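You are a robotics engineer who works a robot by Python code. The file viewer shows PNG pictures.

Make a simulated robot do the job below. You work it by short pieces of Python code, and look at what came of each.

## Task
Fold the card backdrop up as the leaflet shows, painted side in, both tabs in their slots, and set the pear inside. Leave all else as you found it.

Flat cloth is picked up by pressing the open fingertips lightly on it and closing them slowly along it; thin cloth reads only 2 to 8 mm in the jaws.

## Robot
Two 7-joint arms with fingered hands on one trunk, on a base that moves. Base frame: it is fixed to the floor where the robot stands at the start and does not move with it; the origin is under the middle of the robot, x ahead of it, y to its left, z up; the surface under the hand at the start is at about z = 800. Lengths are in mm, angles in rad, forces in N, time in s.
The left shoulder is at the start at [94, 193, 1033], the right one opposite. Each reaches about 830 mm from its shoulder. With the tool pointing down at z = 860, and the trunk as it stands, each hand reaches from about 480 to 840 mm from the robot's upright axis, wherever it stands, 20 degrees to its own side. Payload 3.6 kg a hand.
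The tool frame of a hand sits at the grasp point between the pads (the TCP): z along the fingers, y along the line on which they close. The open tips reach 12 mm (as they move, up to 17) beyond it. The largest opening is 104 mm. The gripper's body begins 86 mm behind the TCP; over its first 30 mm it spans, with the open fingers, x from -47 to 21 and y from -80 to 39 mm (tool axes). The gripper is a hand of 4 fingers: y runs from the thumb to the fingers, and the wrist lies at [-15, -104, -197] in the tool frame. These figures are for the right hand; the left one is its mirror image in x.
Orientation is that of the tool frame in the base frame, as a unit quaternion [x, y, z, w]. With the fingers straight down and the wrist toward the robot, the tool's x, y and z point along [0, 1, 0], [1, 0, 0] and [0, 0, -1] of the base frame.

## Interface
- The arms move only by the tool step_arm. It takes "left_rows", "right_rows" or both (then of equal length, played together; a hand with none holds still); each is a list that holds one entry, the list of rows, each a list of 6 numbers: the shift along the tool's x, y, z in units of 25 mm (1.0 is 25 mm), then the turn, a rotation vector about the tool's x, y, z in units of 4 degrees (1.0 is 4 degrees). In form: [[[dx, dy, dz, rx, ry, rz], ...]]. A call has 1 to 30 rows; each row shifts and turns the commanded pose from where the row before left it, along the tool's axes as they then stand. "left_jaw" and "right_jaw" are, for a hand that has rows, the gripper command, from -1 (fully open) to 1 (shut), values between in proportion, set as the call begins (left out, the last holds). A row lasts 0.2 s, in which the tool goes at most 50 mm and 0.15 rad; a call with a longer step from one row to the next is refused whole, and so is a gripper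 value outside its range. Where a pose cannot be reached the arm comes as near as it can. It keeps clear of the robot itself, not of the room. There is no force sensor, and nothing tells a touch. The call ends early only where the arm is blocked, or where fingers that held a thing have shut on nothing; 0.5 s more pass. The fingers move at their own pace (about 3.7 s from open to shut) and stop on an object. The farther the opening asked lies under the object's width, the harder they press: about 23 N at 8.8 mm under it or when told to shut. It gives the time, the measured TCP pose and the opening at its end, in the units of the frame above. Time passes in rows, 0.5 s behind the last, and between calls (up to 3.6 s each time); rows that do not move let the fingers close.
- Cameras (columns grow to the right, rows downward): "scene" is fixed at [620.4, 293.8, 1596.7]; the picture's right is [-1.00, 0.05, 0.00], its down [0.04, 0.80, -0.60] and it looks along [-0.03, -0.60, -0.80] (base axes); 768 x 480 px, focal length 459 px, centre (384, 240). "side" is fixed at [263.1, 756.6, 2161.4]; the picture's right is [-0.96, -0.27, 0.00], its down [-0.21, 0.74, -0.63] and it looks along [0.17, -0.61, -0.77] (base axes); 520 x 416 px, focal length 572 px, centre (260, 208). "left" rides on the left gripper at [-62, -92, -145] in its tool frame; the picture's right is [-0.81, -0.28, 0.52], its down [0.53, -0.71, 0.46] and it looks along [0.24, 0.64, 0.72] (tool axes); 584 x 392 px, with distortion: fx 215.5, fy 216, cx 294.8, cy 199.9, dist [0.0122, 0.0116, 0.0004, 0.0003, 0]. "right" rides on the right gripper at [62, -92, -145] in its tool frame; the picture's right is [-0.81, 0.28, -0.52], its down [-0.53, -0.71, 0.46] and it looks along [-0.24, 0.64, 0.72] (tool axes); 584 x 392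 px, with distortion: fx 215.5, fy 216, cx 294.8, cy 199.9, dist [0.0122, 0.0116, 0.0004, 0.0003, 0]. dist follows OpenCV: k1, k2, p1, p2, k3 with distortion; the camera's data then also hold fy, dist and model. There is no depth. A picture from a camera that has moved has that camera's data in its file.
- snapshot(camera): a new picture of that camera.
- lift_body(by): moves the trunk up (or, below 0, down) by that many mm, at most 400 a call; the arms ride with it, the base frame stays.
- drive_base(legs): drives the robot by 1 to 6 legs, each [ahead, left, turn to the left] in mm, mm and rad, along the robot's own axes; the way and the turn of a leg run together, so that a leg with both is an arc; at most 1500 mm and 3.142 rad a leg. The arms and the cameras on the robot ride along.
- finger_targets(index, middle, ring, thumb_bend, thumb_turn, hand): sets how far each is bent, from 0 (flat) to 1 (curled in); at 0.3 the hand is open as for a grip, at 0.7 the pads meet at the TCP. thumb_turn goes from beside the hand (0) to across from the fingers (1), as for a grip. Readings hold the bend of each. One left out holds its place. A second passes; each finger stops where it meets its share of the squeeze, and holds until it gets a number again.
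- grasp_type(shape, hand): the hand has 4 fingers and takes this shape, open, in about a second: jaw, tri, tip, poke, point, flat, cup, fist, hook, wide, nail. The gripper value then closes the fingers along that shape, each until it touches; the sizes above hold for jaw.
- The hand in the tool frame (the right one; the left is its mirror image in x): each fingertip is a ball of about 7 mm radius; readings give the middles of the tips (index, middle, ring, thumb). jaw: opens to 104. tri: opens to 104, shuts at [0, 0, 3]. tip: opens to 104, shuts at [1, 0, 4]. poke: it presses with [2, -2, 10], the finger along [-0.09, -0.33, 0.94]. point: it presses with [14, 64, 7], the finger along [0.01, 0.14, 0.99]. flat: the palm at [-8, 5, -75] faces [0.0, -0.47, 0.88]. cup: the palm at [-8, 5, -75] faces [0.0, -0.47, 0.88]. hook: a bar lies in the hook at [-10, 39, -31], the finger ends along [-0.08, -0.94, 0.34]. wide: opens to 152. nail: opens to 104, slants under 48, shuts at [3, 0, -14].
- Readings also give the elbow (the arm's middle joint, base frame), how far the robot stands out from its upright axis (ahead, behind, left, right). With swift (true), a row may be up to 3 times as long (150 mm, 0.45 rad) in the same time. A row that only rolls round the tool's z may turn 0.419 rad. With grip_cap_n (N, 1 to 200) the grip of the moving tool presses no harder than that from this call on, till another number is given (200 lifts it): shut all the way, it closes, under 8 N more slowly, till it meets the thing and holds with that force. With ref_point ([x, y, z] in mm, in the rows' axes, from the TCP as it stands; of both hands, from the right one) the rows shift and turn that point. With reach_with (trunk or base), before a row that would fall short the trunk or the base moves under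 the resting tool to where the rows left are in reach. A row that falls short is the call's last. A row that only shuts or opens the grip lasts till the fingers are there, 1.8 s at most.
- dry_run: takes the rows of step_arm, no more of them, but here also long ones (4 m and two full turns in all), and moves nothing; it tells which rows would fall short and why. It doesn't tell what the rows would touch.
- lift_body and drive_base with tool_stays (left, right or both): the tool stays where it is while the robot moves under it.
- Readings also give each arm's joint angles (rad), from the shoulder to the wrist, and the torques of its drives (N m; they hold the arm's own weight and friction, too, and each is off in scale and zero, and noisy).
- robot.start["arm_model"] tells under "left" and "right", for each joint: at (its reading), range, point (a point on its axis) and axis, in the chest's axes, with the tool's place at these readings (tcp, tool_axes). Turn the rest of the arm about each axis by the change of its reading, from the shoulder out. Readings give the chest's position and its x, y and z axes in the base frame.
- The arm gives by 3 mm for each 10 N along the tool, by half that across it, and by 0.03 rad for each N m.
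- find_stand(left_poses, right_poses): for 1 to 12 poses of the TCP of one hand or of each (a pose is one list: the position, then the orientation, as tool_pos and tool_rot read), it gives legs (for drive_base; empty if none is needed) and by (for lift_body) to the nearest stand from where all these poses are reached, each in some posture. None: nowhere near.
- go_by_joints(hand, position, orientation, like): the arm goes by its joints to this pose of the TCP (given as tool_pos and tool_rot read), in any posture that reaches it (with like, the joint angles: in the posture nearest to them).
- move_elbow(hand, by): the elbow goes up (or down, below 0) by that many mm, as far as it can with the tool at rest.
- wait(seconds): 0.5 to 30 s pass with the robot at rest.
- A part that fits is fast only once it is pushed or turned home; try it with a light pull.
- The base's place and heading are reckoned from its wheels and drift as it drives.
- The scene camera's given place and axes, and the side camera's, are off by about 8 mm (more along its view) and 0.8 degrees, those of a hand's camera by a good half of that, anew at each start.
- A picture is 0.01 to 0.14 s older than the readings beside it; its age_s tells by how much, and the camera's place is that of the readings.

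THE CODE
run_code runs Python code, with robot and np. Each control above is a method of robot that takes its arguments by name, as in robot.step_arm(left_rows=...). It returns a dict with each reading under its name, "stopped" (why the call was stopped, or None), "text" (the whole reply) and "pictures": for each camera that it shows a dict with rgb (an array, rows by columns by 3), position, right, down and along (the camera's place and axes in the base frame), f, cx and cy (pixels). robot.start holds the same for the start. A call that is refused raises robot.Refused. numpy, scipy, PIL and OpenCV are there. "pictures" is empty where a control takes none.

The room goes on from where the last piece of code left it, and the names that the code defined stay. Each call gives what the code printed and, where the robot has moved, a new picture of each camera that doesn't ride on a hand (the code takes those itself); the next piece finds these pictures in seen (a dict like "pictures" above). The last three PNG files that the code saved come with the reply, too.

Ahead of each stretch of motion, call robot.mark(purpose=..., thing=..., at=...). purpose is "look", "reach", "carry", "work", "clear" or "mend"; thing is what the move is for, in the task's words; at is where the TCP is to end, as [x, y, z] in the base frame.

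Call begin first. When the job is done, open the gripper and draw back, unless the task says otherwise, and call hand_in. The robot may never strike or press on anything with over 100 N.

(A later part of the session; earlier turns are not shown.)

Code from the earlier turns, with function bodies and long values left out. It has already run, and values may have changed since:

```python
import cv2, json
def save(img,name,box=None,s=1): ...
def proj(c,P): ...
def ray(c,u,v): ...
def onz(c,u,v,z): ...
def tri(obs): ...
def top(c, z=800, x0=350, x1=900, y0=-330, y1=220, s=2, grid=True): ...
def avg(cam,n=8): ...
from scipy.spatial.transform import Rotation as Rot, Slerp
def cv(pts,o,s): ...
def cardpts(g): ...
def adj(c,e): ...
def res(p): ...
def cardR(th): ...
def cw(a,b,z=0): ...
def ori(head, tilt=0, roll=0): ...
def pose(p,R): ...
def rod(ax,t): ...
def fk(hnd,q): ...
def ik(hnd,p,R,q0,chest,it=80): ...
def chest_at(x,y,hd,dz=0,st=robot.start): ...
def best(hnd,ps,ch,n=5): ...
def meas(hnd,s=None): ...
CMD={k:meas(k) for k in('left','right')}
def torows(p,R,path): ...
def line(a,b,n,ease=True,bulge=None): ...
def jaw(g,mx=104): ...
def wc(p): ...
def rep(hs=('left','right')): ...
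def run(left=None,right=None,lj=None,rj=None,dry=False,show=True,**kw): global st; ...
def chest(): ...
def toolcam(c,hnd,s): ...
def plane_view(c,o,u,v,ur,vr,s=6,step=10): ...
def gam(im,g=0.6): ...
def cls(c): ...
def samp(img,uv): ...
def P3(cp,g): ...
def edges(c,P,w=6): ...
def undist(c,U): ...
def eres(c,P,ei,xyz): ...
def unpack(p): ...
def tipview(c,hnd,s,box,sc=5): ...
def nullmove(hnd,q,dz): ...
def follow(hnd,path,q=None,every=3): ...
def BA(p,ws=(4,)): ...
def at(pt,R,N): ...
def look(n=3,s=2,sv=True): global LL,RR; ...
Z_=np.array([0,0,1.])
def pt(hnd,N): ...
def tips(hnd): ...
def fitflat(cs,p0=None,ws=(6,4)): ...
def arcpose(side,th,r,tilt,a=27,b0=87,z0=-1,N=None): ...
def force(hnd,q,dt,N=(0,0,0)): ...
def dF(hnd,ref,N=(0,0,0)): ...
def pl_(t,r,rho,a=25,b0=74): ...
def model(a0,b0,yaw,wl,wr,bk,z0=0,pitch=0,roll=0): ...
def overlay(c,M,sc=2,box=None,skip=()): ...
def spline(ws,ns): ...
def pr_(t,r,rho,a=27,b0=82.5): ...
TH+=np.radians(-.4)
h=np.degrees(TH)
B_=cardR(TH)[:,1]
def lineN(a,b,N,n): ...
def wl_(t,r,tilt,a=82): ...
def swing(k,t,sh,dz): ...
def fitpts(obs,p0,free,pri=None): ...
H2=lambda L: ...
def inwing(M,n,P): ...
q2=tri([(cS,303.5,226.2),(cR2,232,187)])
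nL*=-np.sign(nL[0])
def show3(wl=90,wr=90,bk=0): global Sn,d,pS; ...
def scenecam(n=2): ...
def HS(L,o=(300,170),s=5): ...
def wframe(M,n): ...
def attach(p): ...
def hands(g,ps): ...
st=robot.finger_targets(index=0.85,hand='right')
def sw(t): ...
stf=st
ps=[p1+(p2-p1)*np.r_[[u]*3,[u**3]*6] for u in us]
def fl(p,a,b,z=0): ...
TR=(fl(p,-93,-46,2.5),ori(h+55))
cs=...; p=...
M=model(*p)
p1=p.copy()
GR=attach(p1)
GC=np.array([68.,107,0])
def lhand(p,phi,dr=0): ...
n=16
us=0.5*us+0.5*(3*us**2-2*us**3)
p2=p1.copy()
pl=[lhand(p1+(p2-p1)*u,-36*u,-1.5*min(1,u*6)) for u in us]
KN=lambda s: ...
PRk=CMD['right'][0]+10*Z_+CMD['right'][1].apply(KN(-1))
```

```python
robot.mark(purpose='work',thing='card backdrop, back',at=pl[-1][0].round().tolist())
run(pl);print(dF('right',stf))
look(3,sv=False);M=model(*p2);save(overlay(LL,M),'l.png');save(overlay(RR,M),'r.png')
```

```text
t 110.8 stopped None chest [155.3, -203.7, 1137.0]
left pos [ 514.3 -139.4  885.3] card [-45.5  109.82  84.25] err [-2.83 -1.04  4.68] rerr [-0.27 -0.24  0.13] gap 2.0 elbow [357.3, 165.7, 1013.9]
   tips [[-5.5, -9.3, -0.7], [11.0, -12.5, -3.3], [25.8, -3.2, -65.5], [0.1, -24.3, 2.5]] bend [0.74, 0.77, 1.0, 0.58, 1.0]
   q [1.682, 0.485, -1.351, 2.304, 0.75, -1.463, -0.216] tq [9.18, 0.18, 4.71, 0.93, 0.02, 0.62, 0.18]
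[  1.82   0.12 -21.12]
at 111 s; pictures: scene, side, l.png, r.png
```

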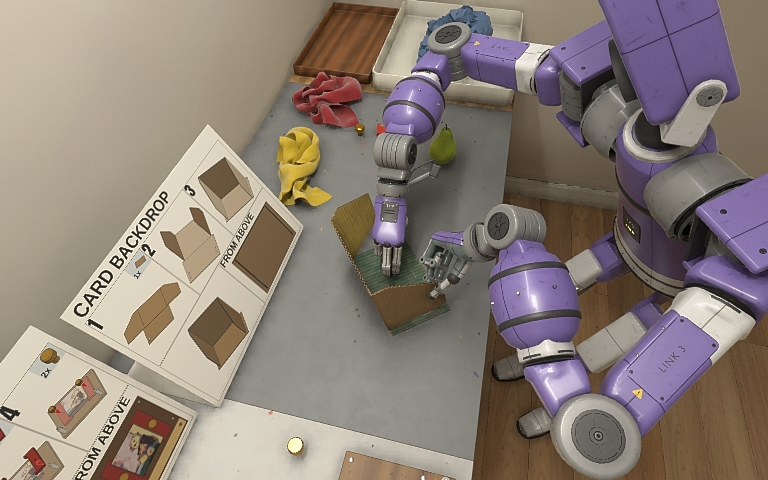

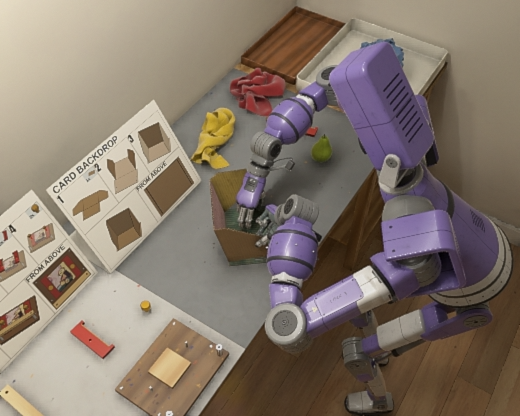

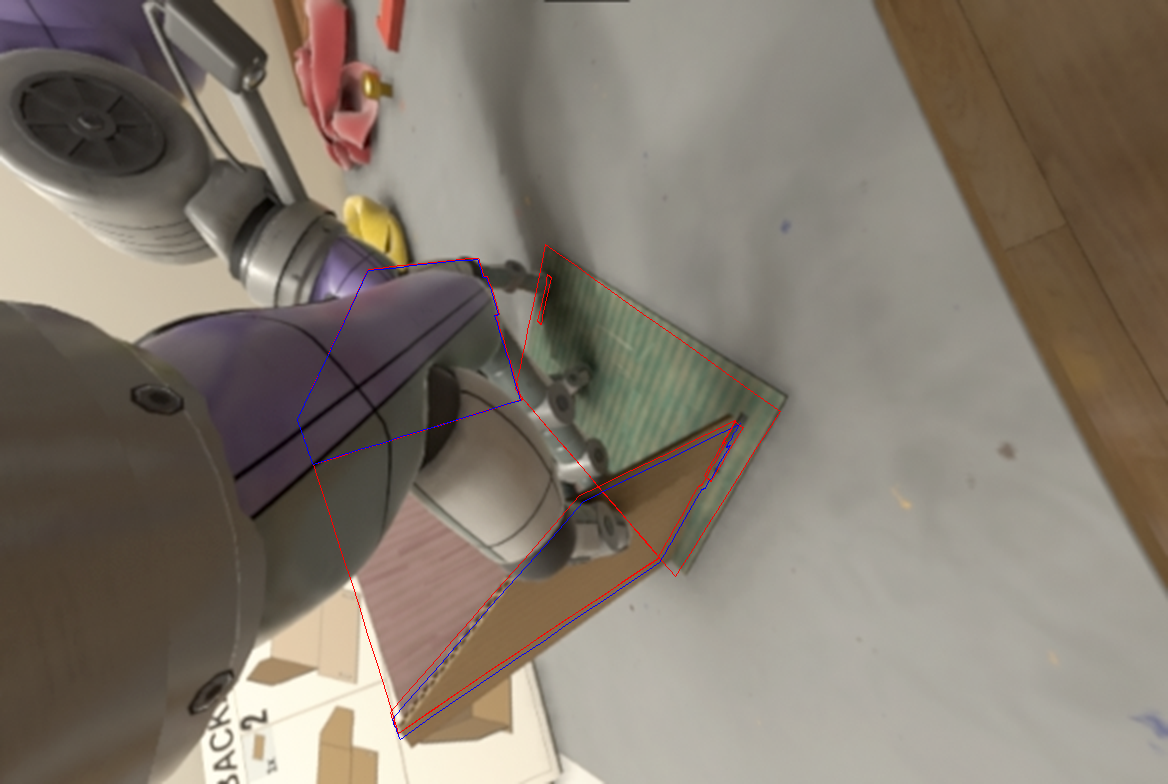

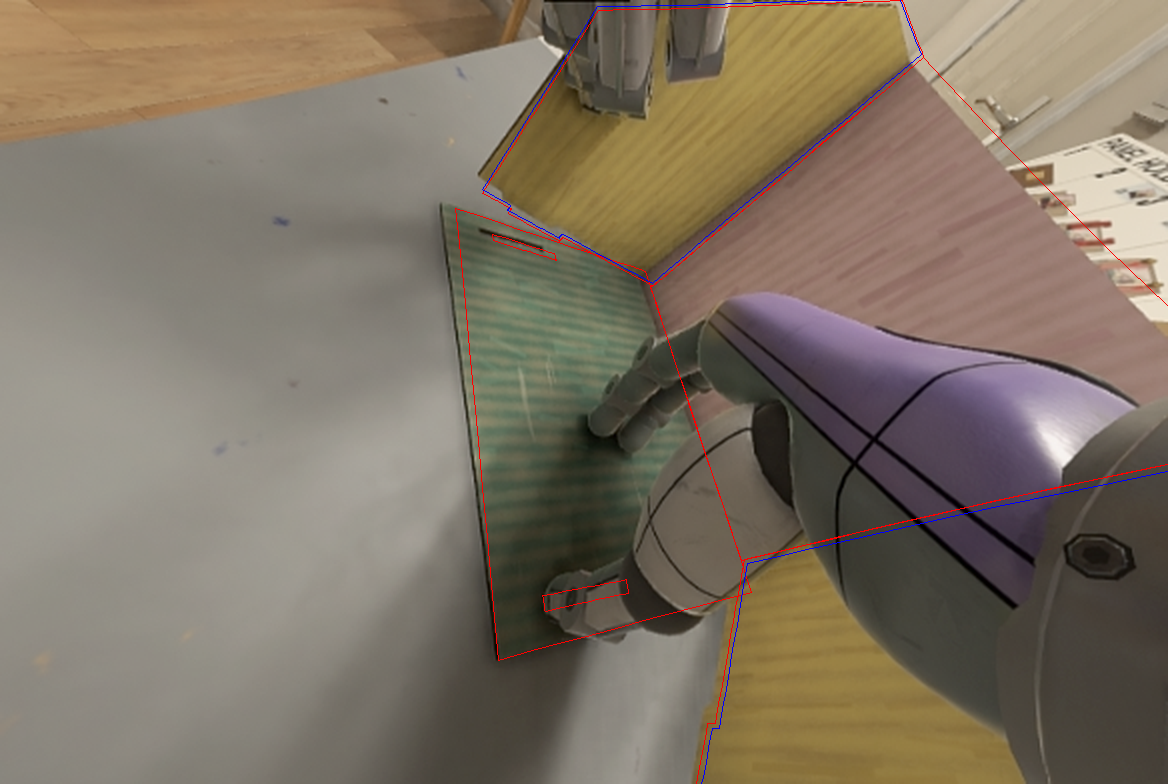

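```python
p,cs=fitpts([(LL,H2([('Lo',5,735,419),('floor',1,786,398),('floor',0,686,574),('floor',2,551,248),('Lo',8,411,745),('Lo',0,666,560)])),
 (RR,H2([('Li',5,484,179),('Li',7,897,6),('back',1,912,64),('floor',1,443,204),('floor',2,499,658),('back',0,641,284)]))],np.r_[p2[:6],0,0,0],[0,1,2,3,5])
M=model(*p);save(overlay(cs[0],M,8,(290,180,410,300)),'l.png');save(overlay(cs[1],M,8,(210,60,340,160)),'r.png')
print([inwing(M,'L',cw(*t)) for t in tips('left')[[0,1,3]]])
```

```text
[46.01 29.61 -1.08 86.91 47.8  78.38  0.    0.    0.  ] cost 9.9 [-0.33  0.67 -1.14 -0.08 -0.12 -0.02  0.53  0.45 -0.85  0.08  0.13  0.04]
[array([ 63.46, 110.79,   5.57]), array([ 77.72, 101.82,   7.89]), array([ 70.33, 103.64,  -7.4 ])]
at 111 s; pictures: l.png, r.png
```

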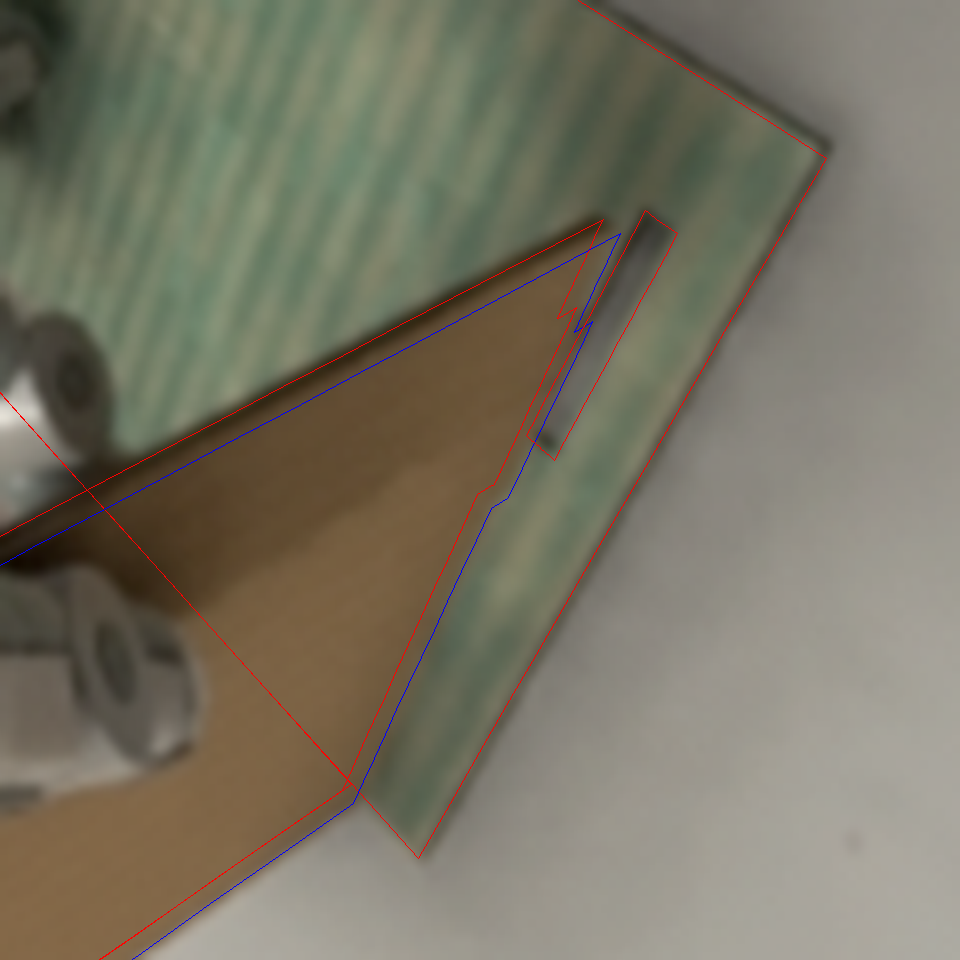

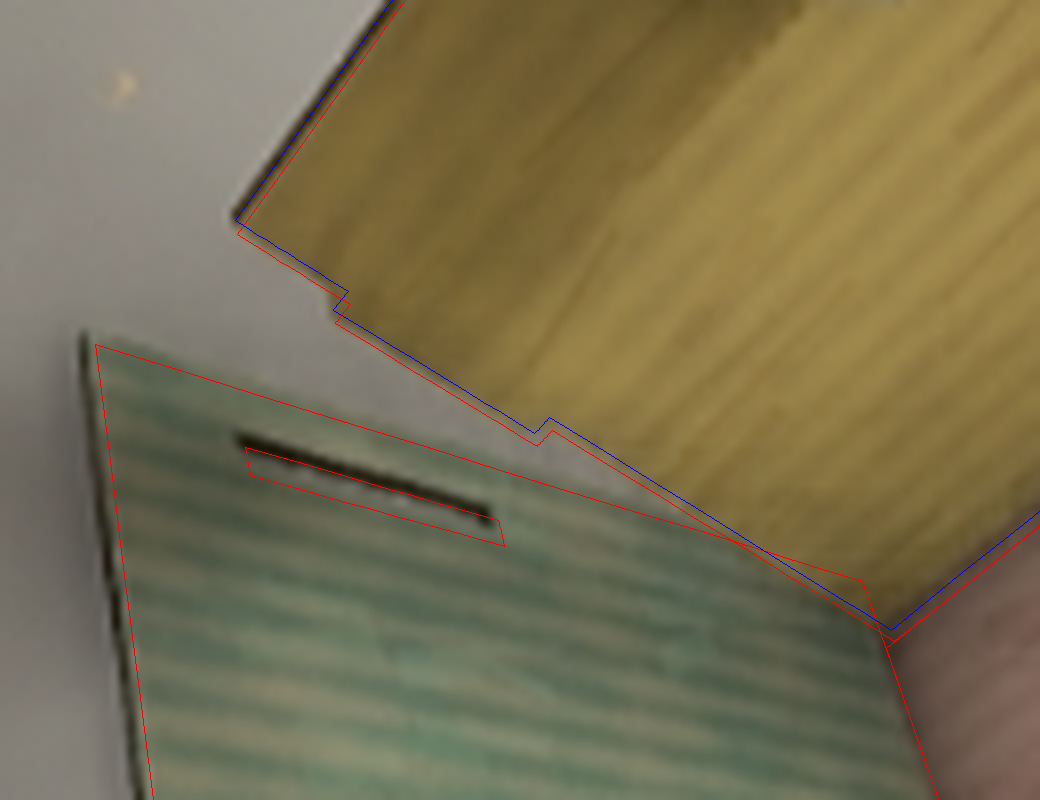

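```python
p1=p.copy();GR=attach(p1);p2=p1.copy();p2[3]=86.4;p2[5]=89.3;stL=st
pl=[lhand(p1+(p2-p1)*u,0) for u in(.2,.45,.7,.88,1)]
pl+=[(pl[-1][0]-z*Z_+.25*z*B_,pl[-1][1]) for z in(3,6)]
robot.mark(purpose='work',thing='card backdrop, back',at=pl[-1][0].round().tolist())
run(pl);print(dF('left',stL,(0,-17,0)),dF('right',stf))
look(3,sv=False);M=model(*p2);save(overlay(LL,M,8,(290,180,410,300)),'l.png');save(overlay(RR,{},8,(210,60,340,160)),'r.png')
```

```text
t 112.7 stopped None chest [155.2, -204.0, 1137.0]
left pos [ 502.  -143.7  867. ] card [-58.49 110.78  65.95] err [-1.67 -2.41 10.87] rerr [ 0.03 -0.73  0.02] gap 1.9 elbow [353.1, 159.9, 989.8]
   tips [[-4.8, -11.8, -1.6], [9.7, -14.1, -3.4], [25.8, -3.2, -65.5], [0.8, -25.4, 1.9]] bend [0.75, 0.77, 1.0, 0.58, 1.0]
   q [1.614, 0.461, -1.511, 2.395, 0.391, -1.534, -0.168] tq [4.84, 1.61, 0.71, -0.94, 1.67, -0.3, 0.58]
[ -0.18   3.67 -11.19] [ -0.55  -1.08 -19.18]
at 113 s; pictures: scene, side, l.png, r.png
```

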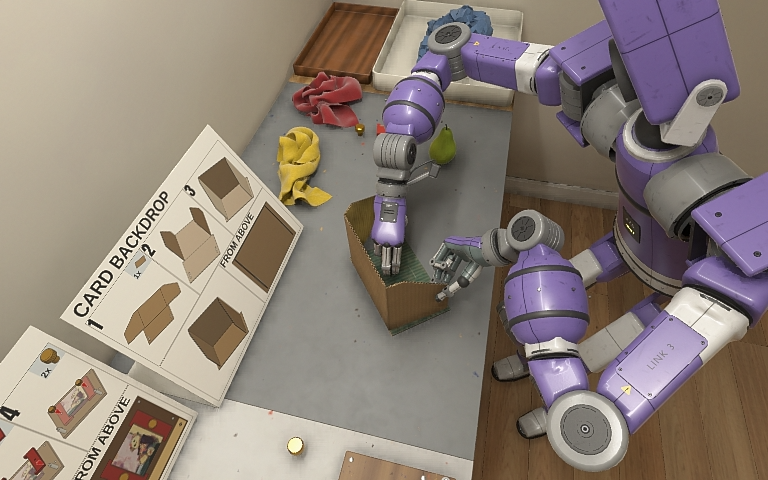

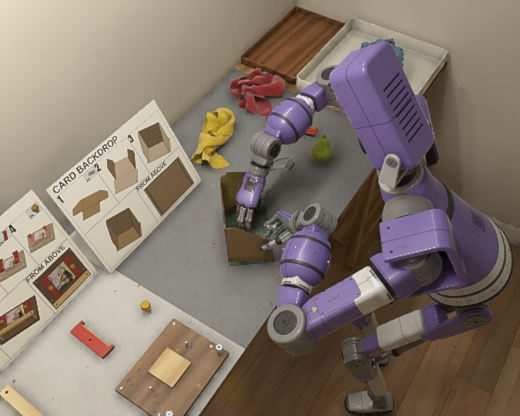

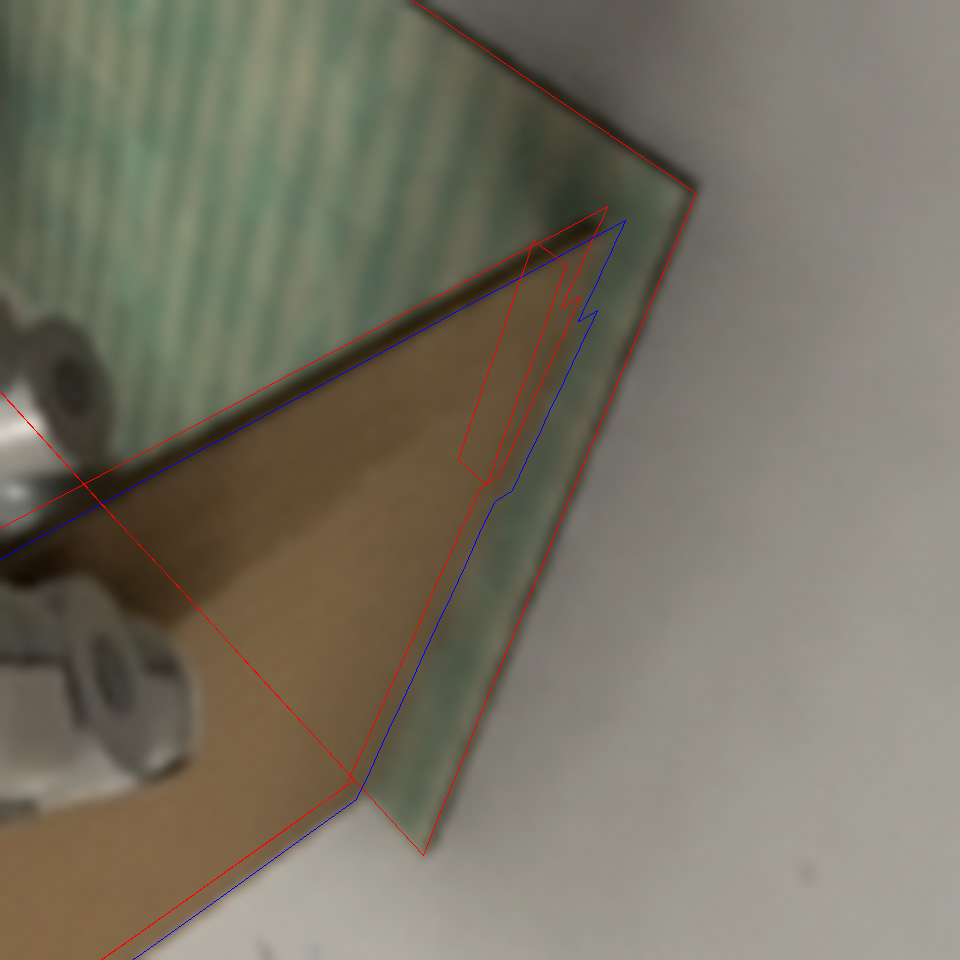

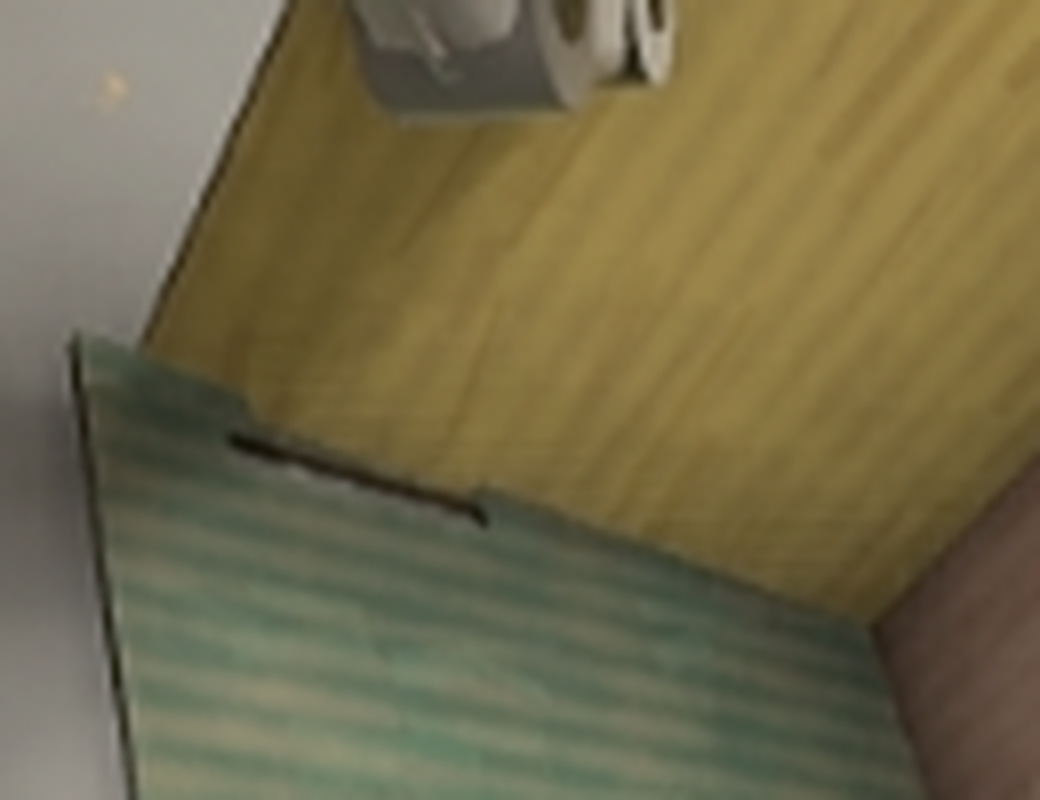

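```python
C0=fl(p2,0,0);TH+=np.radians(p2[2]);h=np.degrees(TH);A_=cardR(TH)[:,0];B_=cardR(TH)[:,1];p2[:3]=0
Sn=scenecam(3);M=model(*p2);save(overlay(Sn,M,6,(320,180,470,350)),'a.png');save(overlay(RR,M),'r.png')
TB=np.array([0,-30,3.])
def rth(w,r,o,hd,rl,z=58):
    w=np.radians(w);P=np.array([0,-88.5])+r*np.array([-np.sin(w),-np.cos(w)])+(9.5+o)*np.array([np.cos(w),-np.sin(w)])
    return at(cw(P[0],P[1],z),ori(h+hd,0,-rl),TB)
ws=[CMD['right'],(CMD['right'][0]+26*Z_-3*A_,CMD['right'][1]),at(cw(-122,-150,55),ori(h+82,0,-16),TB),rth(47,150,2,100,26),rth(47,112,8,108,30)]
pr=spline(ws,[3,5,4,4]);follow('right',pr,every=4)
HP=np.array([(0,-30,3),(0,-42,-22),(0,-42,-50),(9,30,3),(-9,30,3),(-12,42,-20),(-15,50,-45),(-25,-6,-55),(-25,7,-38),(-28,35,-35),(-35,40,-85)])
def clr(P,M,n):
    poly=np.array([(2,0),(2,126),(89,126),(161,32),(161,0)],np.float32);x=inwing(M,n,P);dd=-cv2.pointPolygonTest(poly,(float(x[0]),float(x[1])),True)
    return np.hypot(max(dd,0),x[2])
print([round(min(clr(x,M,'R') for x in P+R.apply(HP))) for P,R in pr])
```

```text
right 3 [ 1.76  1.17 -1.47  2.07  1.53 -0.81 -0.35] 0.0 0.44 elbow [ 418. -623. 1078.] wrist [ 561. -376. 1034.]
right 7 [ 1.74  1.38 -1.42  2.1   1.84 -0.84 -1.15] 0.0 0.41 elbow [ 368. -661. 1100.] wrist [ 554. -444. 1053.]
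right 11 [ 1.7   1.42 -1.38  1.9   2.16 -0.97 -1.86] 0.0 0.62 elbow [ 357. -666. 1102.] wrist [ 589. -502. 1046.]
right 15 [ 1.7   1.31 -1.37  1.8   2.19 -1.02 -2.  ] 0.0 0.67 elbow [ 385. -649. 1089.] wrist [ 615. -481. 1040.]
[57, 58, 59, 58, 56, 53, 44, 37, 30, 24, 26, 21, 17, 14, 15, 15]
at 113 s; pictures: a.png, r.png
```

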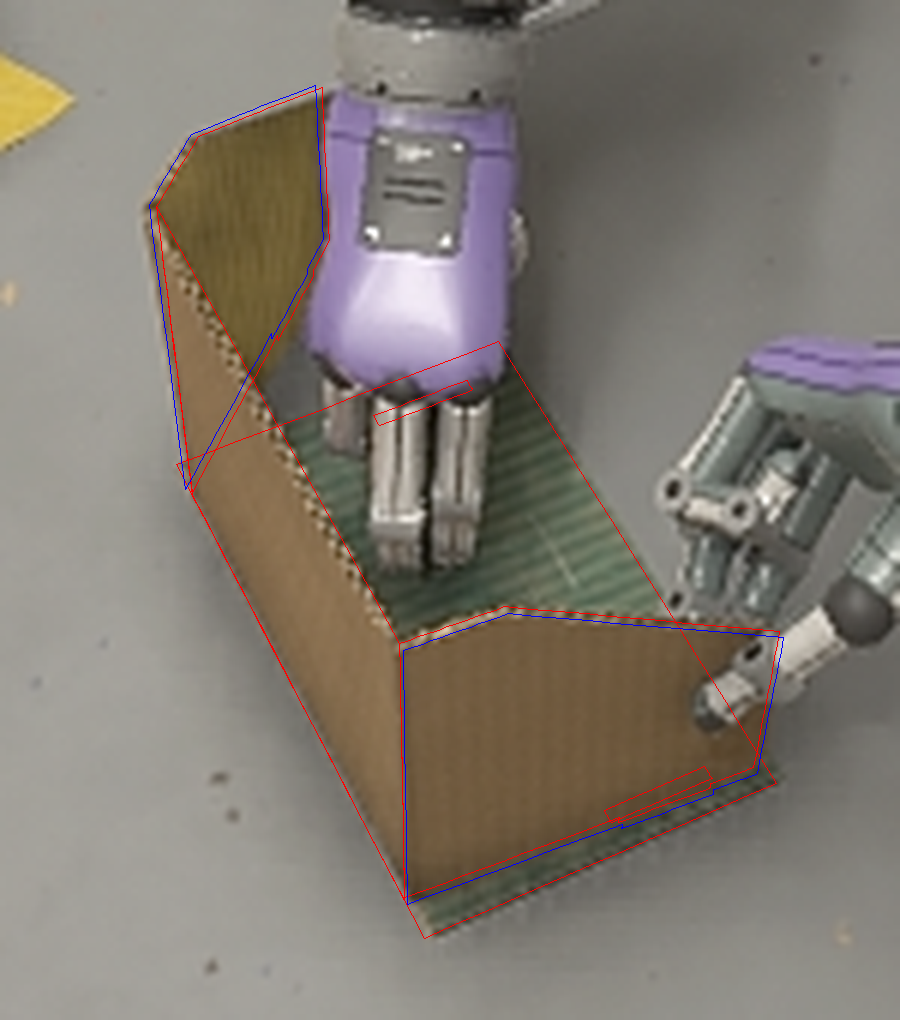

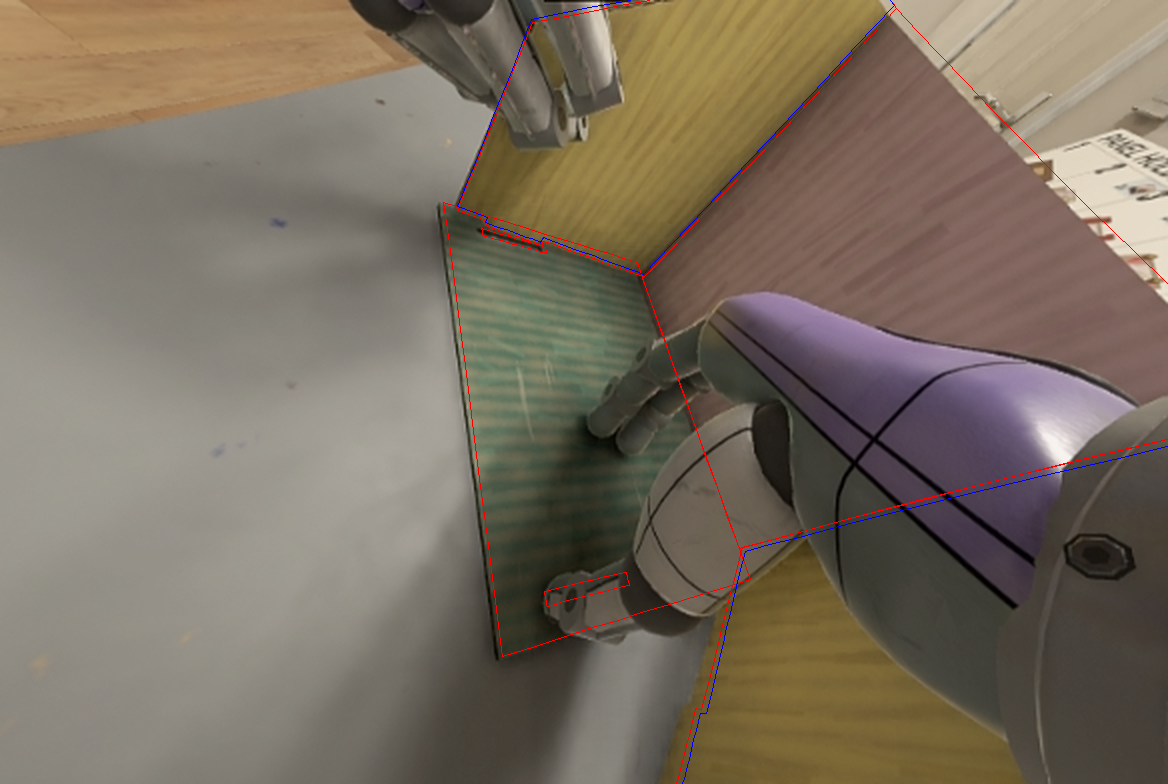

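```python
ws=[CMD['right'],(CMD['right'][0]+26*Z_-3*A_,CMD['right'][1]),at(cw(-125,-148,55),ori(h+82,0,-16),TB),rth(49,151,2,100,26),rth(49,112,7,108,30)]
pr=spline(ws,[3,5,4,4])
robot.mark(purpose='reach',thing='card backdrop, right wing',at=pr[-1][0].round().tolist())
run(right=pr,rj=jaw(45),show=False);rep();stR=st;print(tips('right'),dF('left',stL,(0,-17,0)))
p2[4]=49.5
look(3,sv=False);M=model(*p2);save(overlay(LL,M,4,(220,100,420,300)),'l.png');save(overlay(RR,M),'r.png')
```

```text
t: 114.1
left_tool_pos: [503.0, -144.4, 869.2]
left_tool_rot: [0.903, 0.044, 0.378, -0.202]
left_finger_gap: 1.8
left_shape: tri
left_bend: [0.75, 0.76, 1.0, 0.58, 1.0]
left_fingertips: [[-5.5, -11.6, -2.5], [9.7, -14.1, -3.4], [25.8, -3.2, -65.5], [0.2, -23.4, 1.9]]
left_joint angles: [1.616, 0.456, -1.508, 2.403, 0.391, -1.546, -0.164]
left_joint torques: [8.61, 0.79, 4.18, 0.56, -0.43, 0.31, 0.08]
left_elbow: [353.3, 156.7, 989.9]
right_tool_pos: [570.7, -265.2, 827.8]
right_tool_rot: [0.102, 0.995, 0.002, 0.003]
right_finger_gap: 42.8
right_shape: tri
right_bend: [0.53, 0.53, 0.95, 0.54, 1.0]
right_fingertips: [[8.7, 28.6, 4.0], [-8.9, 28.7, 4.4], [-25.0, -7.0, -55.2], [0.2, -31.0, 2.5]]
right_joint angles: [1.737, 1.154, -1.473, 2.061, 1.494, -0.794, -0.293]
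right_joint torques: [10.49, 2.6, 6.22, 2.29, 0.35, 0.56, -0.14]
right_elbow: [422.1, -620.1, 1072.8]
right joints allow a turn about the tool's z of: [2.618, -3.142]
trunk travel left (down, up): [-360.0, 176.0]
robot x, y, heading: [98.5, -220.4, 0.244]
stands out: [502.0, 271.0, 366.0, 533.0]
chest position: [156.9, -202.6, 1137.7]
chest axes: [[0.8331, 0.201, -0.5153], [-0.2346, 0.9721, 0.0], [0.5009, 0.1209, 0.857]]
stopped in row 3 (right hand): the held thing left the tool; the commanded pose is now the measured one
t 114.1 stopped stopped in row 3 (right hand): the held thing left the tool; the commanded pose is now the measured one chest [156.9, -202.6, 1137.7]
left pos [ 503.  -144.4  869.2] card [-105.36   78.16   68.15] err [-0.67 -3.11 13.07] rerr [-0.06 -0.84 -0.05] gap 1.8 elbow [353.3, 156.7, 989.9]
   tips [[-5.5, -11.6, -2.5], [9.7, -14.1, -3.4], [25.8, -3.2, -65.5], [0.2, -23.4, 1.9]] bend [0.75, 0.76, 1.0, 0.58, 1.0]
   q [1.616, 0.456, -1.508, 2.403, 0.391, -1.546, -0.164] tq [8.61, 0.79, 4.18, 0.56, -0.43, 0.31, 0.08]
right pos [ 570.7 -265.2  827.8] card [-88.8  -59.33  26.75] err [-37.23  78.79 -33.85] rerr [ -7.35  29.82 -50.83] gap 42.8 elbow [422.1, -620.1, 1072.8]
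   tips [[8.7, 28.6, 4.0], [-8.9, 28.7, 4.4], [-25.0, -7.0, -55.2], [0.2, -31.0, 2.5]] bend [0.53, 0.53, 0.95, 0.54, 1.0]
   q [1.737, 1.154, -1.473, 2.061, 1.494, -0.794, -0.293] tq [10.49, 2.6, 6.22, 2.29, 0.35, 0.56, -0.14]
[[ -79.94  -30.76   22.83]
 [ -65.3   -40.55   22.53]
 [ -72.42  -79.18   82.06]
 [-106.33  -84.88   24.11]] [ 2.18  0.66 -0.43]
at 114 s; pictures: scene, side, l.png, r.png
```

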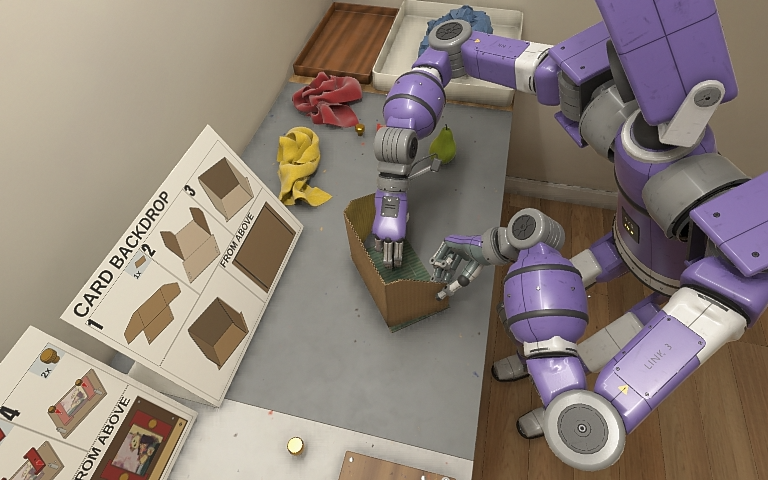

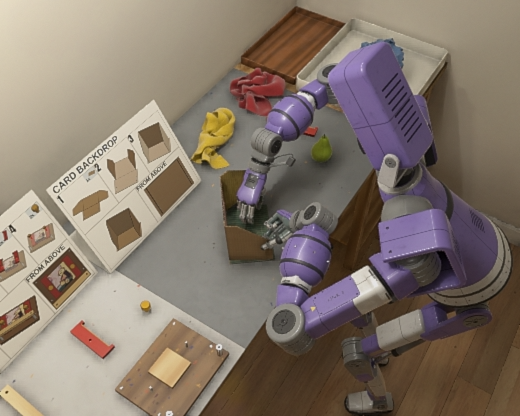

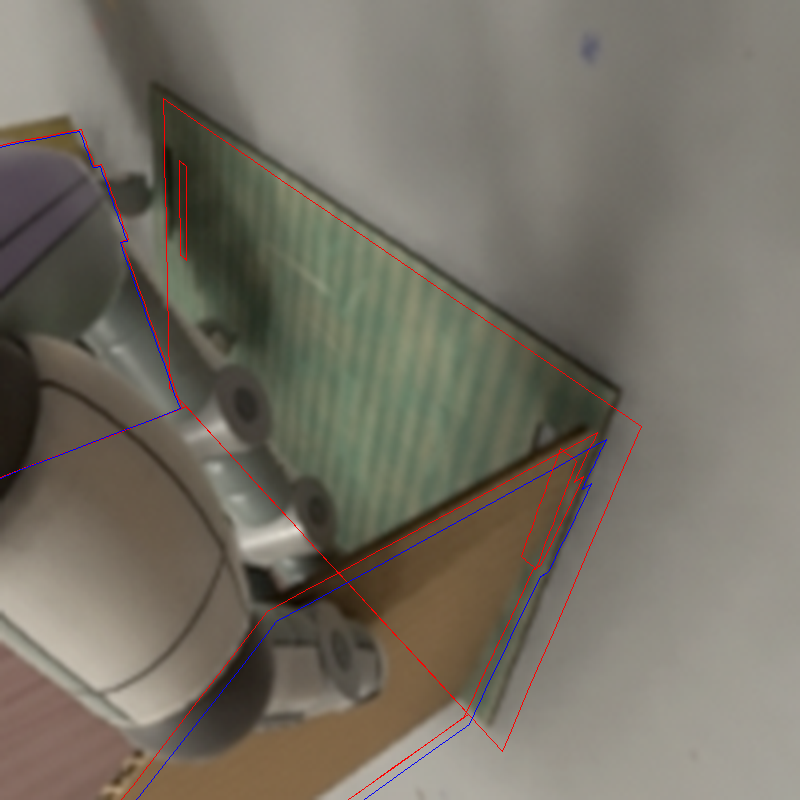

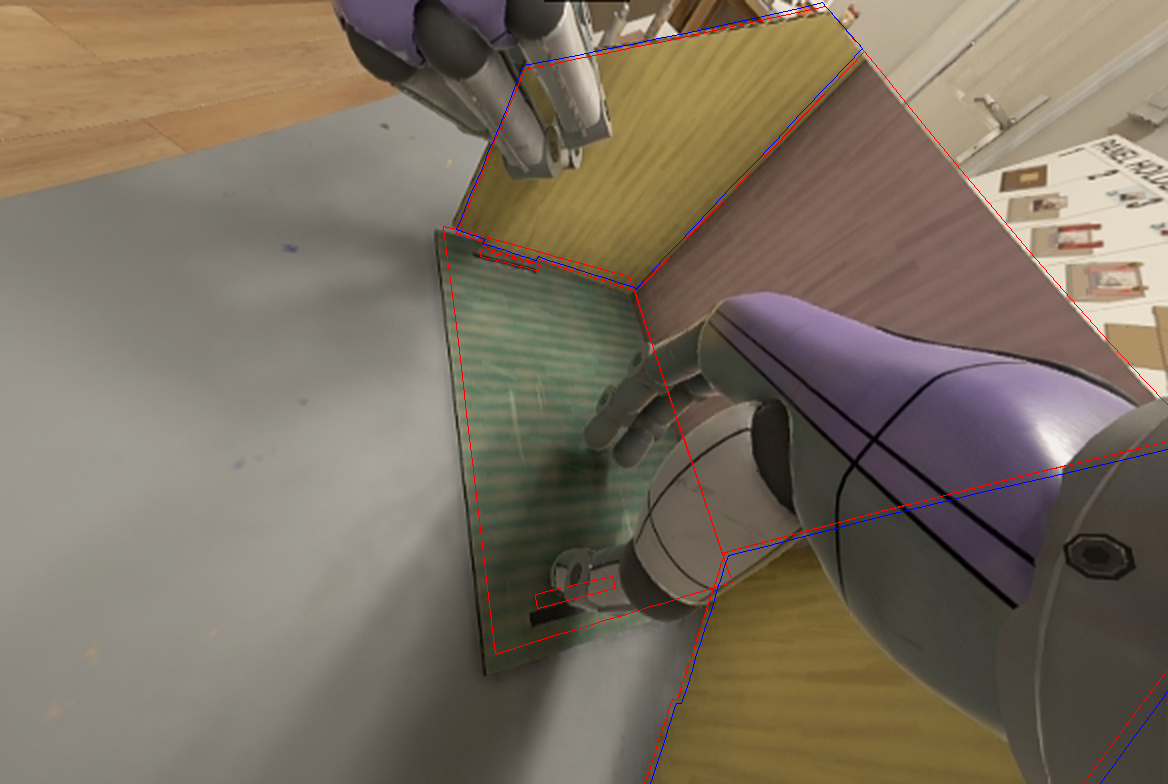

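```python
CMD={k:meas(k) for k in CMD}
p,cs=fitpts([(LL,HS([('Li',5,585,426),('floor',1,617,396),('floor',0,488,724),('floor',2,152,88),('Lo',0,458,697),('Ri',5,69,117)],(220,100),4)),
 (RR,H2([('Li',5,455,224),('Li',7,827,12),('back',1,862,55),('floor',1,438,230),('floor',2,487,674),('back',0,637,292)]))],p2,[0,1,2,3,4,5])
p2=p.copy();M=model(*p)
def rth(w,r,o,hd,rl,z=58):
    w=np.radians(w);P=np.array([0,-88.5])+r*np.array([-np.sin(w),-np.cos(w)])+(9.5+o)*np.array([np.cos(w),-np.sin(w)])
    return at(fl(p2,P[0],P[1],z),ori(h+p2[2]+hd,0,-rl),TB)
ws=[CMD['right'],at(fl(p2,-125,-148,55),ori(h+82,0,-16),TB),rth(p[4],151,2,100,26),rth(p[4],112,7,108,30)]
pr=spline(ws,[6,4,4]);print([round(min(clr(x,M,'R') for x in P+R.apply(HP))) for P,R in pr])
robot.mark(purpose='reach',thing='card backdrop, right wing',at=pr[-1][0].round().tolist())
run(right=pr,show=False);rep();stR=st;print(tips('right'))
look(3,sv=False);save(overlay(LL,M,4,(220,100,420,300)),'l.png');save(overlay(RR,M),'r.png')
```

```text
[-2.78 -5.41  0.17 83.56 50.34 88.14  0.    0.    0.  ] cost 19.5 [ 0.69  0.46 -1.03 -0.11  0.09  0.09  0.8   0.95 -0.63 -0.03  0.06  0.06]
[58, 56, 54, 49, 42, 36, 31, 27, 27, 25, 21, 16, 16, 15]
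t 117.4 stopped None chest [156.8, -202.7, 1137.9]
left pos [ 501.5 -143.9  869.5] card [-106.55   79.19   68.45] err [-1.5  0.5  0.3] rerr [-0.1  -0.01 -0.04] gap 1.9 elbow [352.2, 155.8, 989.3]
   tips [[-5.5, -11.6, -2.5], [11.3, -13.2, -3.6], [25.8, -3.2, -65.5], [-1.6, -24.2, 1.4]] bend [0.74, 0.77, 1.0, 0.58, 1.0]
   q [1.616, 0.457, -1.51, 2.402, 0.389, -1.543, -0.166] tq [8.44, 0.97, 4.05, 1.14, -0.21, 0.21, 0.21]
right pos [ 604.6 -347.7  862. ] card [ -88.89 -148.52   60.95] err [-0.83  1.57  0.35] rerr [ 0.03 -0.02  0.02] gap 42.8 elbow [379.8, -653.9, 1089.1]
   tips [[8.7, 28.6, 4.0], [-8.9, 28.7, 4.4], [-25.0, -7.0, -55.2], [0.2, -31.0, 2.5]] bend [0.53, 0.53, 0.95, 0.54, 1.0]
   q [1.649, 1.335, -1.311, 1.841, 2.178, -1.025, -1.998] tq [9.43, 4.3, 6.59, 1.54, 0.78, 0.08, -0.08]
[[-103.07 -123.07   53.14]
 [ -88.44 -118.16   61.6 ]
 [ -92.39 -157.05  121.25]
 [ -78.19 -177.63   58.68]]
at 117 s; pictures: scene, side, l.png, r.png
```

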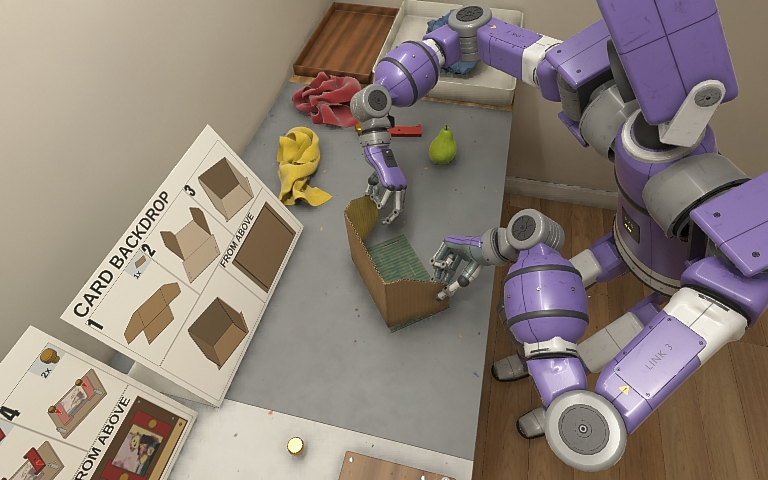

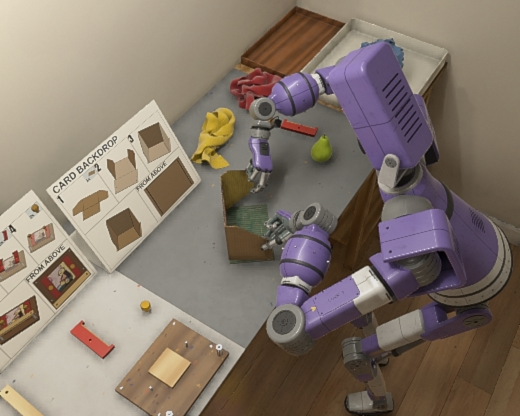

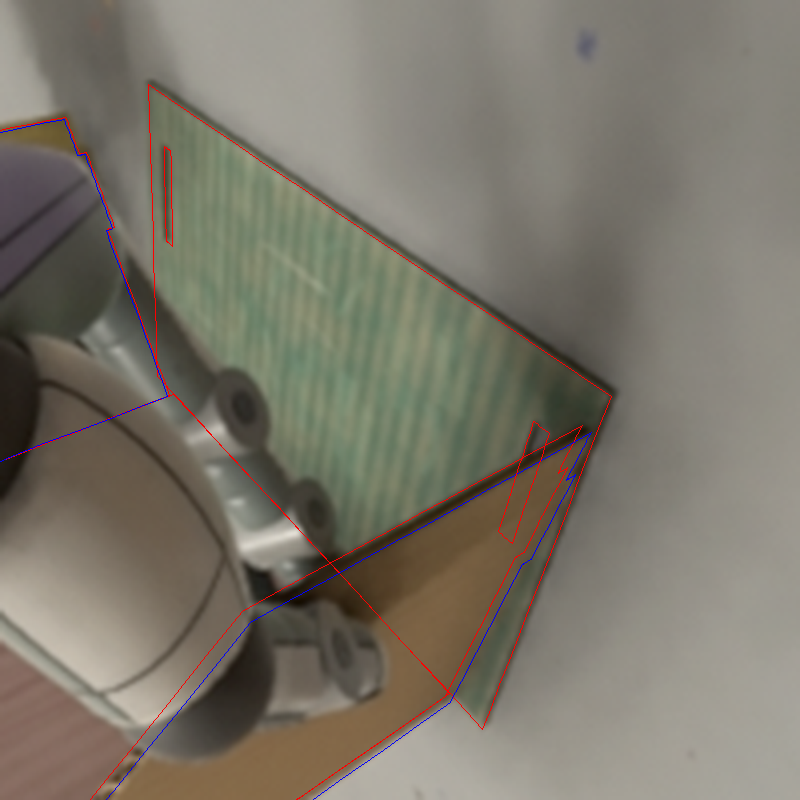

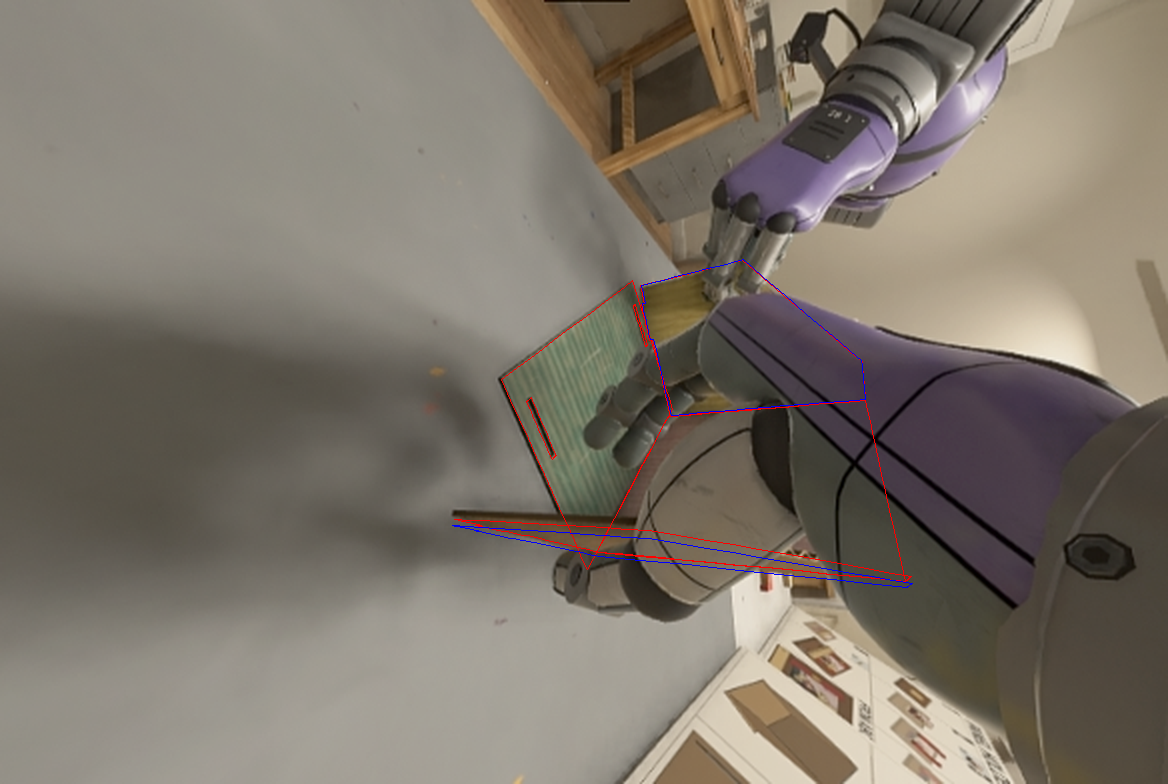

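```python
p1=p2.copy();GR=attach(p1);p3=p1.copy();p3[3]=89.3;p3[5]=87.3;p3[4]=89.3
n=12;us=np.arange(1,n+1)/n;us=0.4*us+0.6*(3*us**2-2*us**3)
pr=[rth(50.3+39*u,112-5*u,7*max(0,1-u*4),108-18*u,30) for u in us]
pl=[]
for u in us:
    x=p1+(p3-p1)*u**3;x[5]=p1[5]+(p3[5]-p1[5])*min(1,2*u);pl.append(lhand(x,0))
follow('right',pr,every=6)
robot.mark(purpose='work',thing='card backdrop, wings',at=pr[-1][0].round().tolist())
run(pl,pr);print(tips('right'))
look(4,sv=False);M=model(*p3);save(overlay(LL,M,5,(220,100,420,300)),'l.png');save(overlay(RR,M,5,(190,100,390,300)),'r.png')
```

```text
right 5 [ 1.64  1.4  -1.35  2.08  2.   -0.79 -1.69] 0.0 0.43 elbow [ 362. -663. 1097.] wrist [ 554. -455. 1040.]
right 11 [ 1.65  1.38 -1.4   2.25  1.65 -0.64 -1.21] 0.0 0.27 elbow [ 367. -659. 1093.] wrist [ 517. -418. 1040.]
t 120.3 stopped None chest [156.9, -202.8, 1137.7]
left pos [ 508.8 -151.9  869.9] card [-102.85   69.01   68.85] err [-0.05  1.36 -0.75] rerr [ 0.19  0.09 -0.15] gap 1.9 elbow [365.2, 133.0, 984.0]
   tips [[-5.5, -11.6, -2.5], [11.3, -13.2, -3.6], [25.8, -3.2, -65.5], [-1.6, -24.2, 1.4]] bend [0.75, 0.77, 1.0, 0.58, 1.0]
   q [1.611, 0.368, -1.492, 2.342, 0.389, -1.644, -0.099] tq [8.75, 0.14, 4.73, 0.84, -0.27, 0.07, 0.15]
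right pos [ 555.  -287.4  861.4] card [-111.77  -73.87   60.35] err [-1.21  0.77 -0.25] rerr [-0.19  0.16  0.32] gap 43.9 elbow [369.5, -657.5, 1097.0]
   tips [[8.7, 28.6, 4.0], [-8.9, 28.7, 4.4], [-25.0, -7.0, -55.2], [0.2, -30.1, 4.4]] bend [0.53, 0.53, 0.95, 0.55, 1.0]
   q [1.71, 1.381, -1.456, 2.251, 1.651, -0.641, -1.203] tq [7.12, 3.74, 5.63, 2.16, 0.53, 0.74, -0.15]
[[-117.58  -45.33   52.5 ]
 [-102.11  -45.08   60.89]
 [-117.43  -80.79  120.69]
 [-109.5  -103.96   56.49]]
at 120 s; pictures: scene, side, l.png, r.png
```

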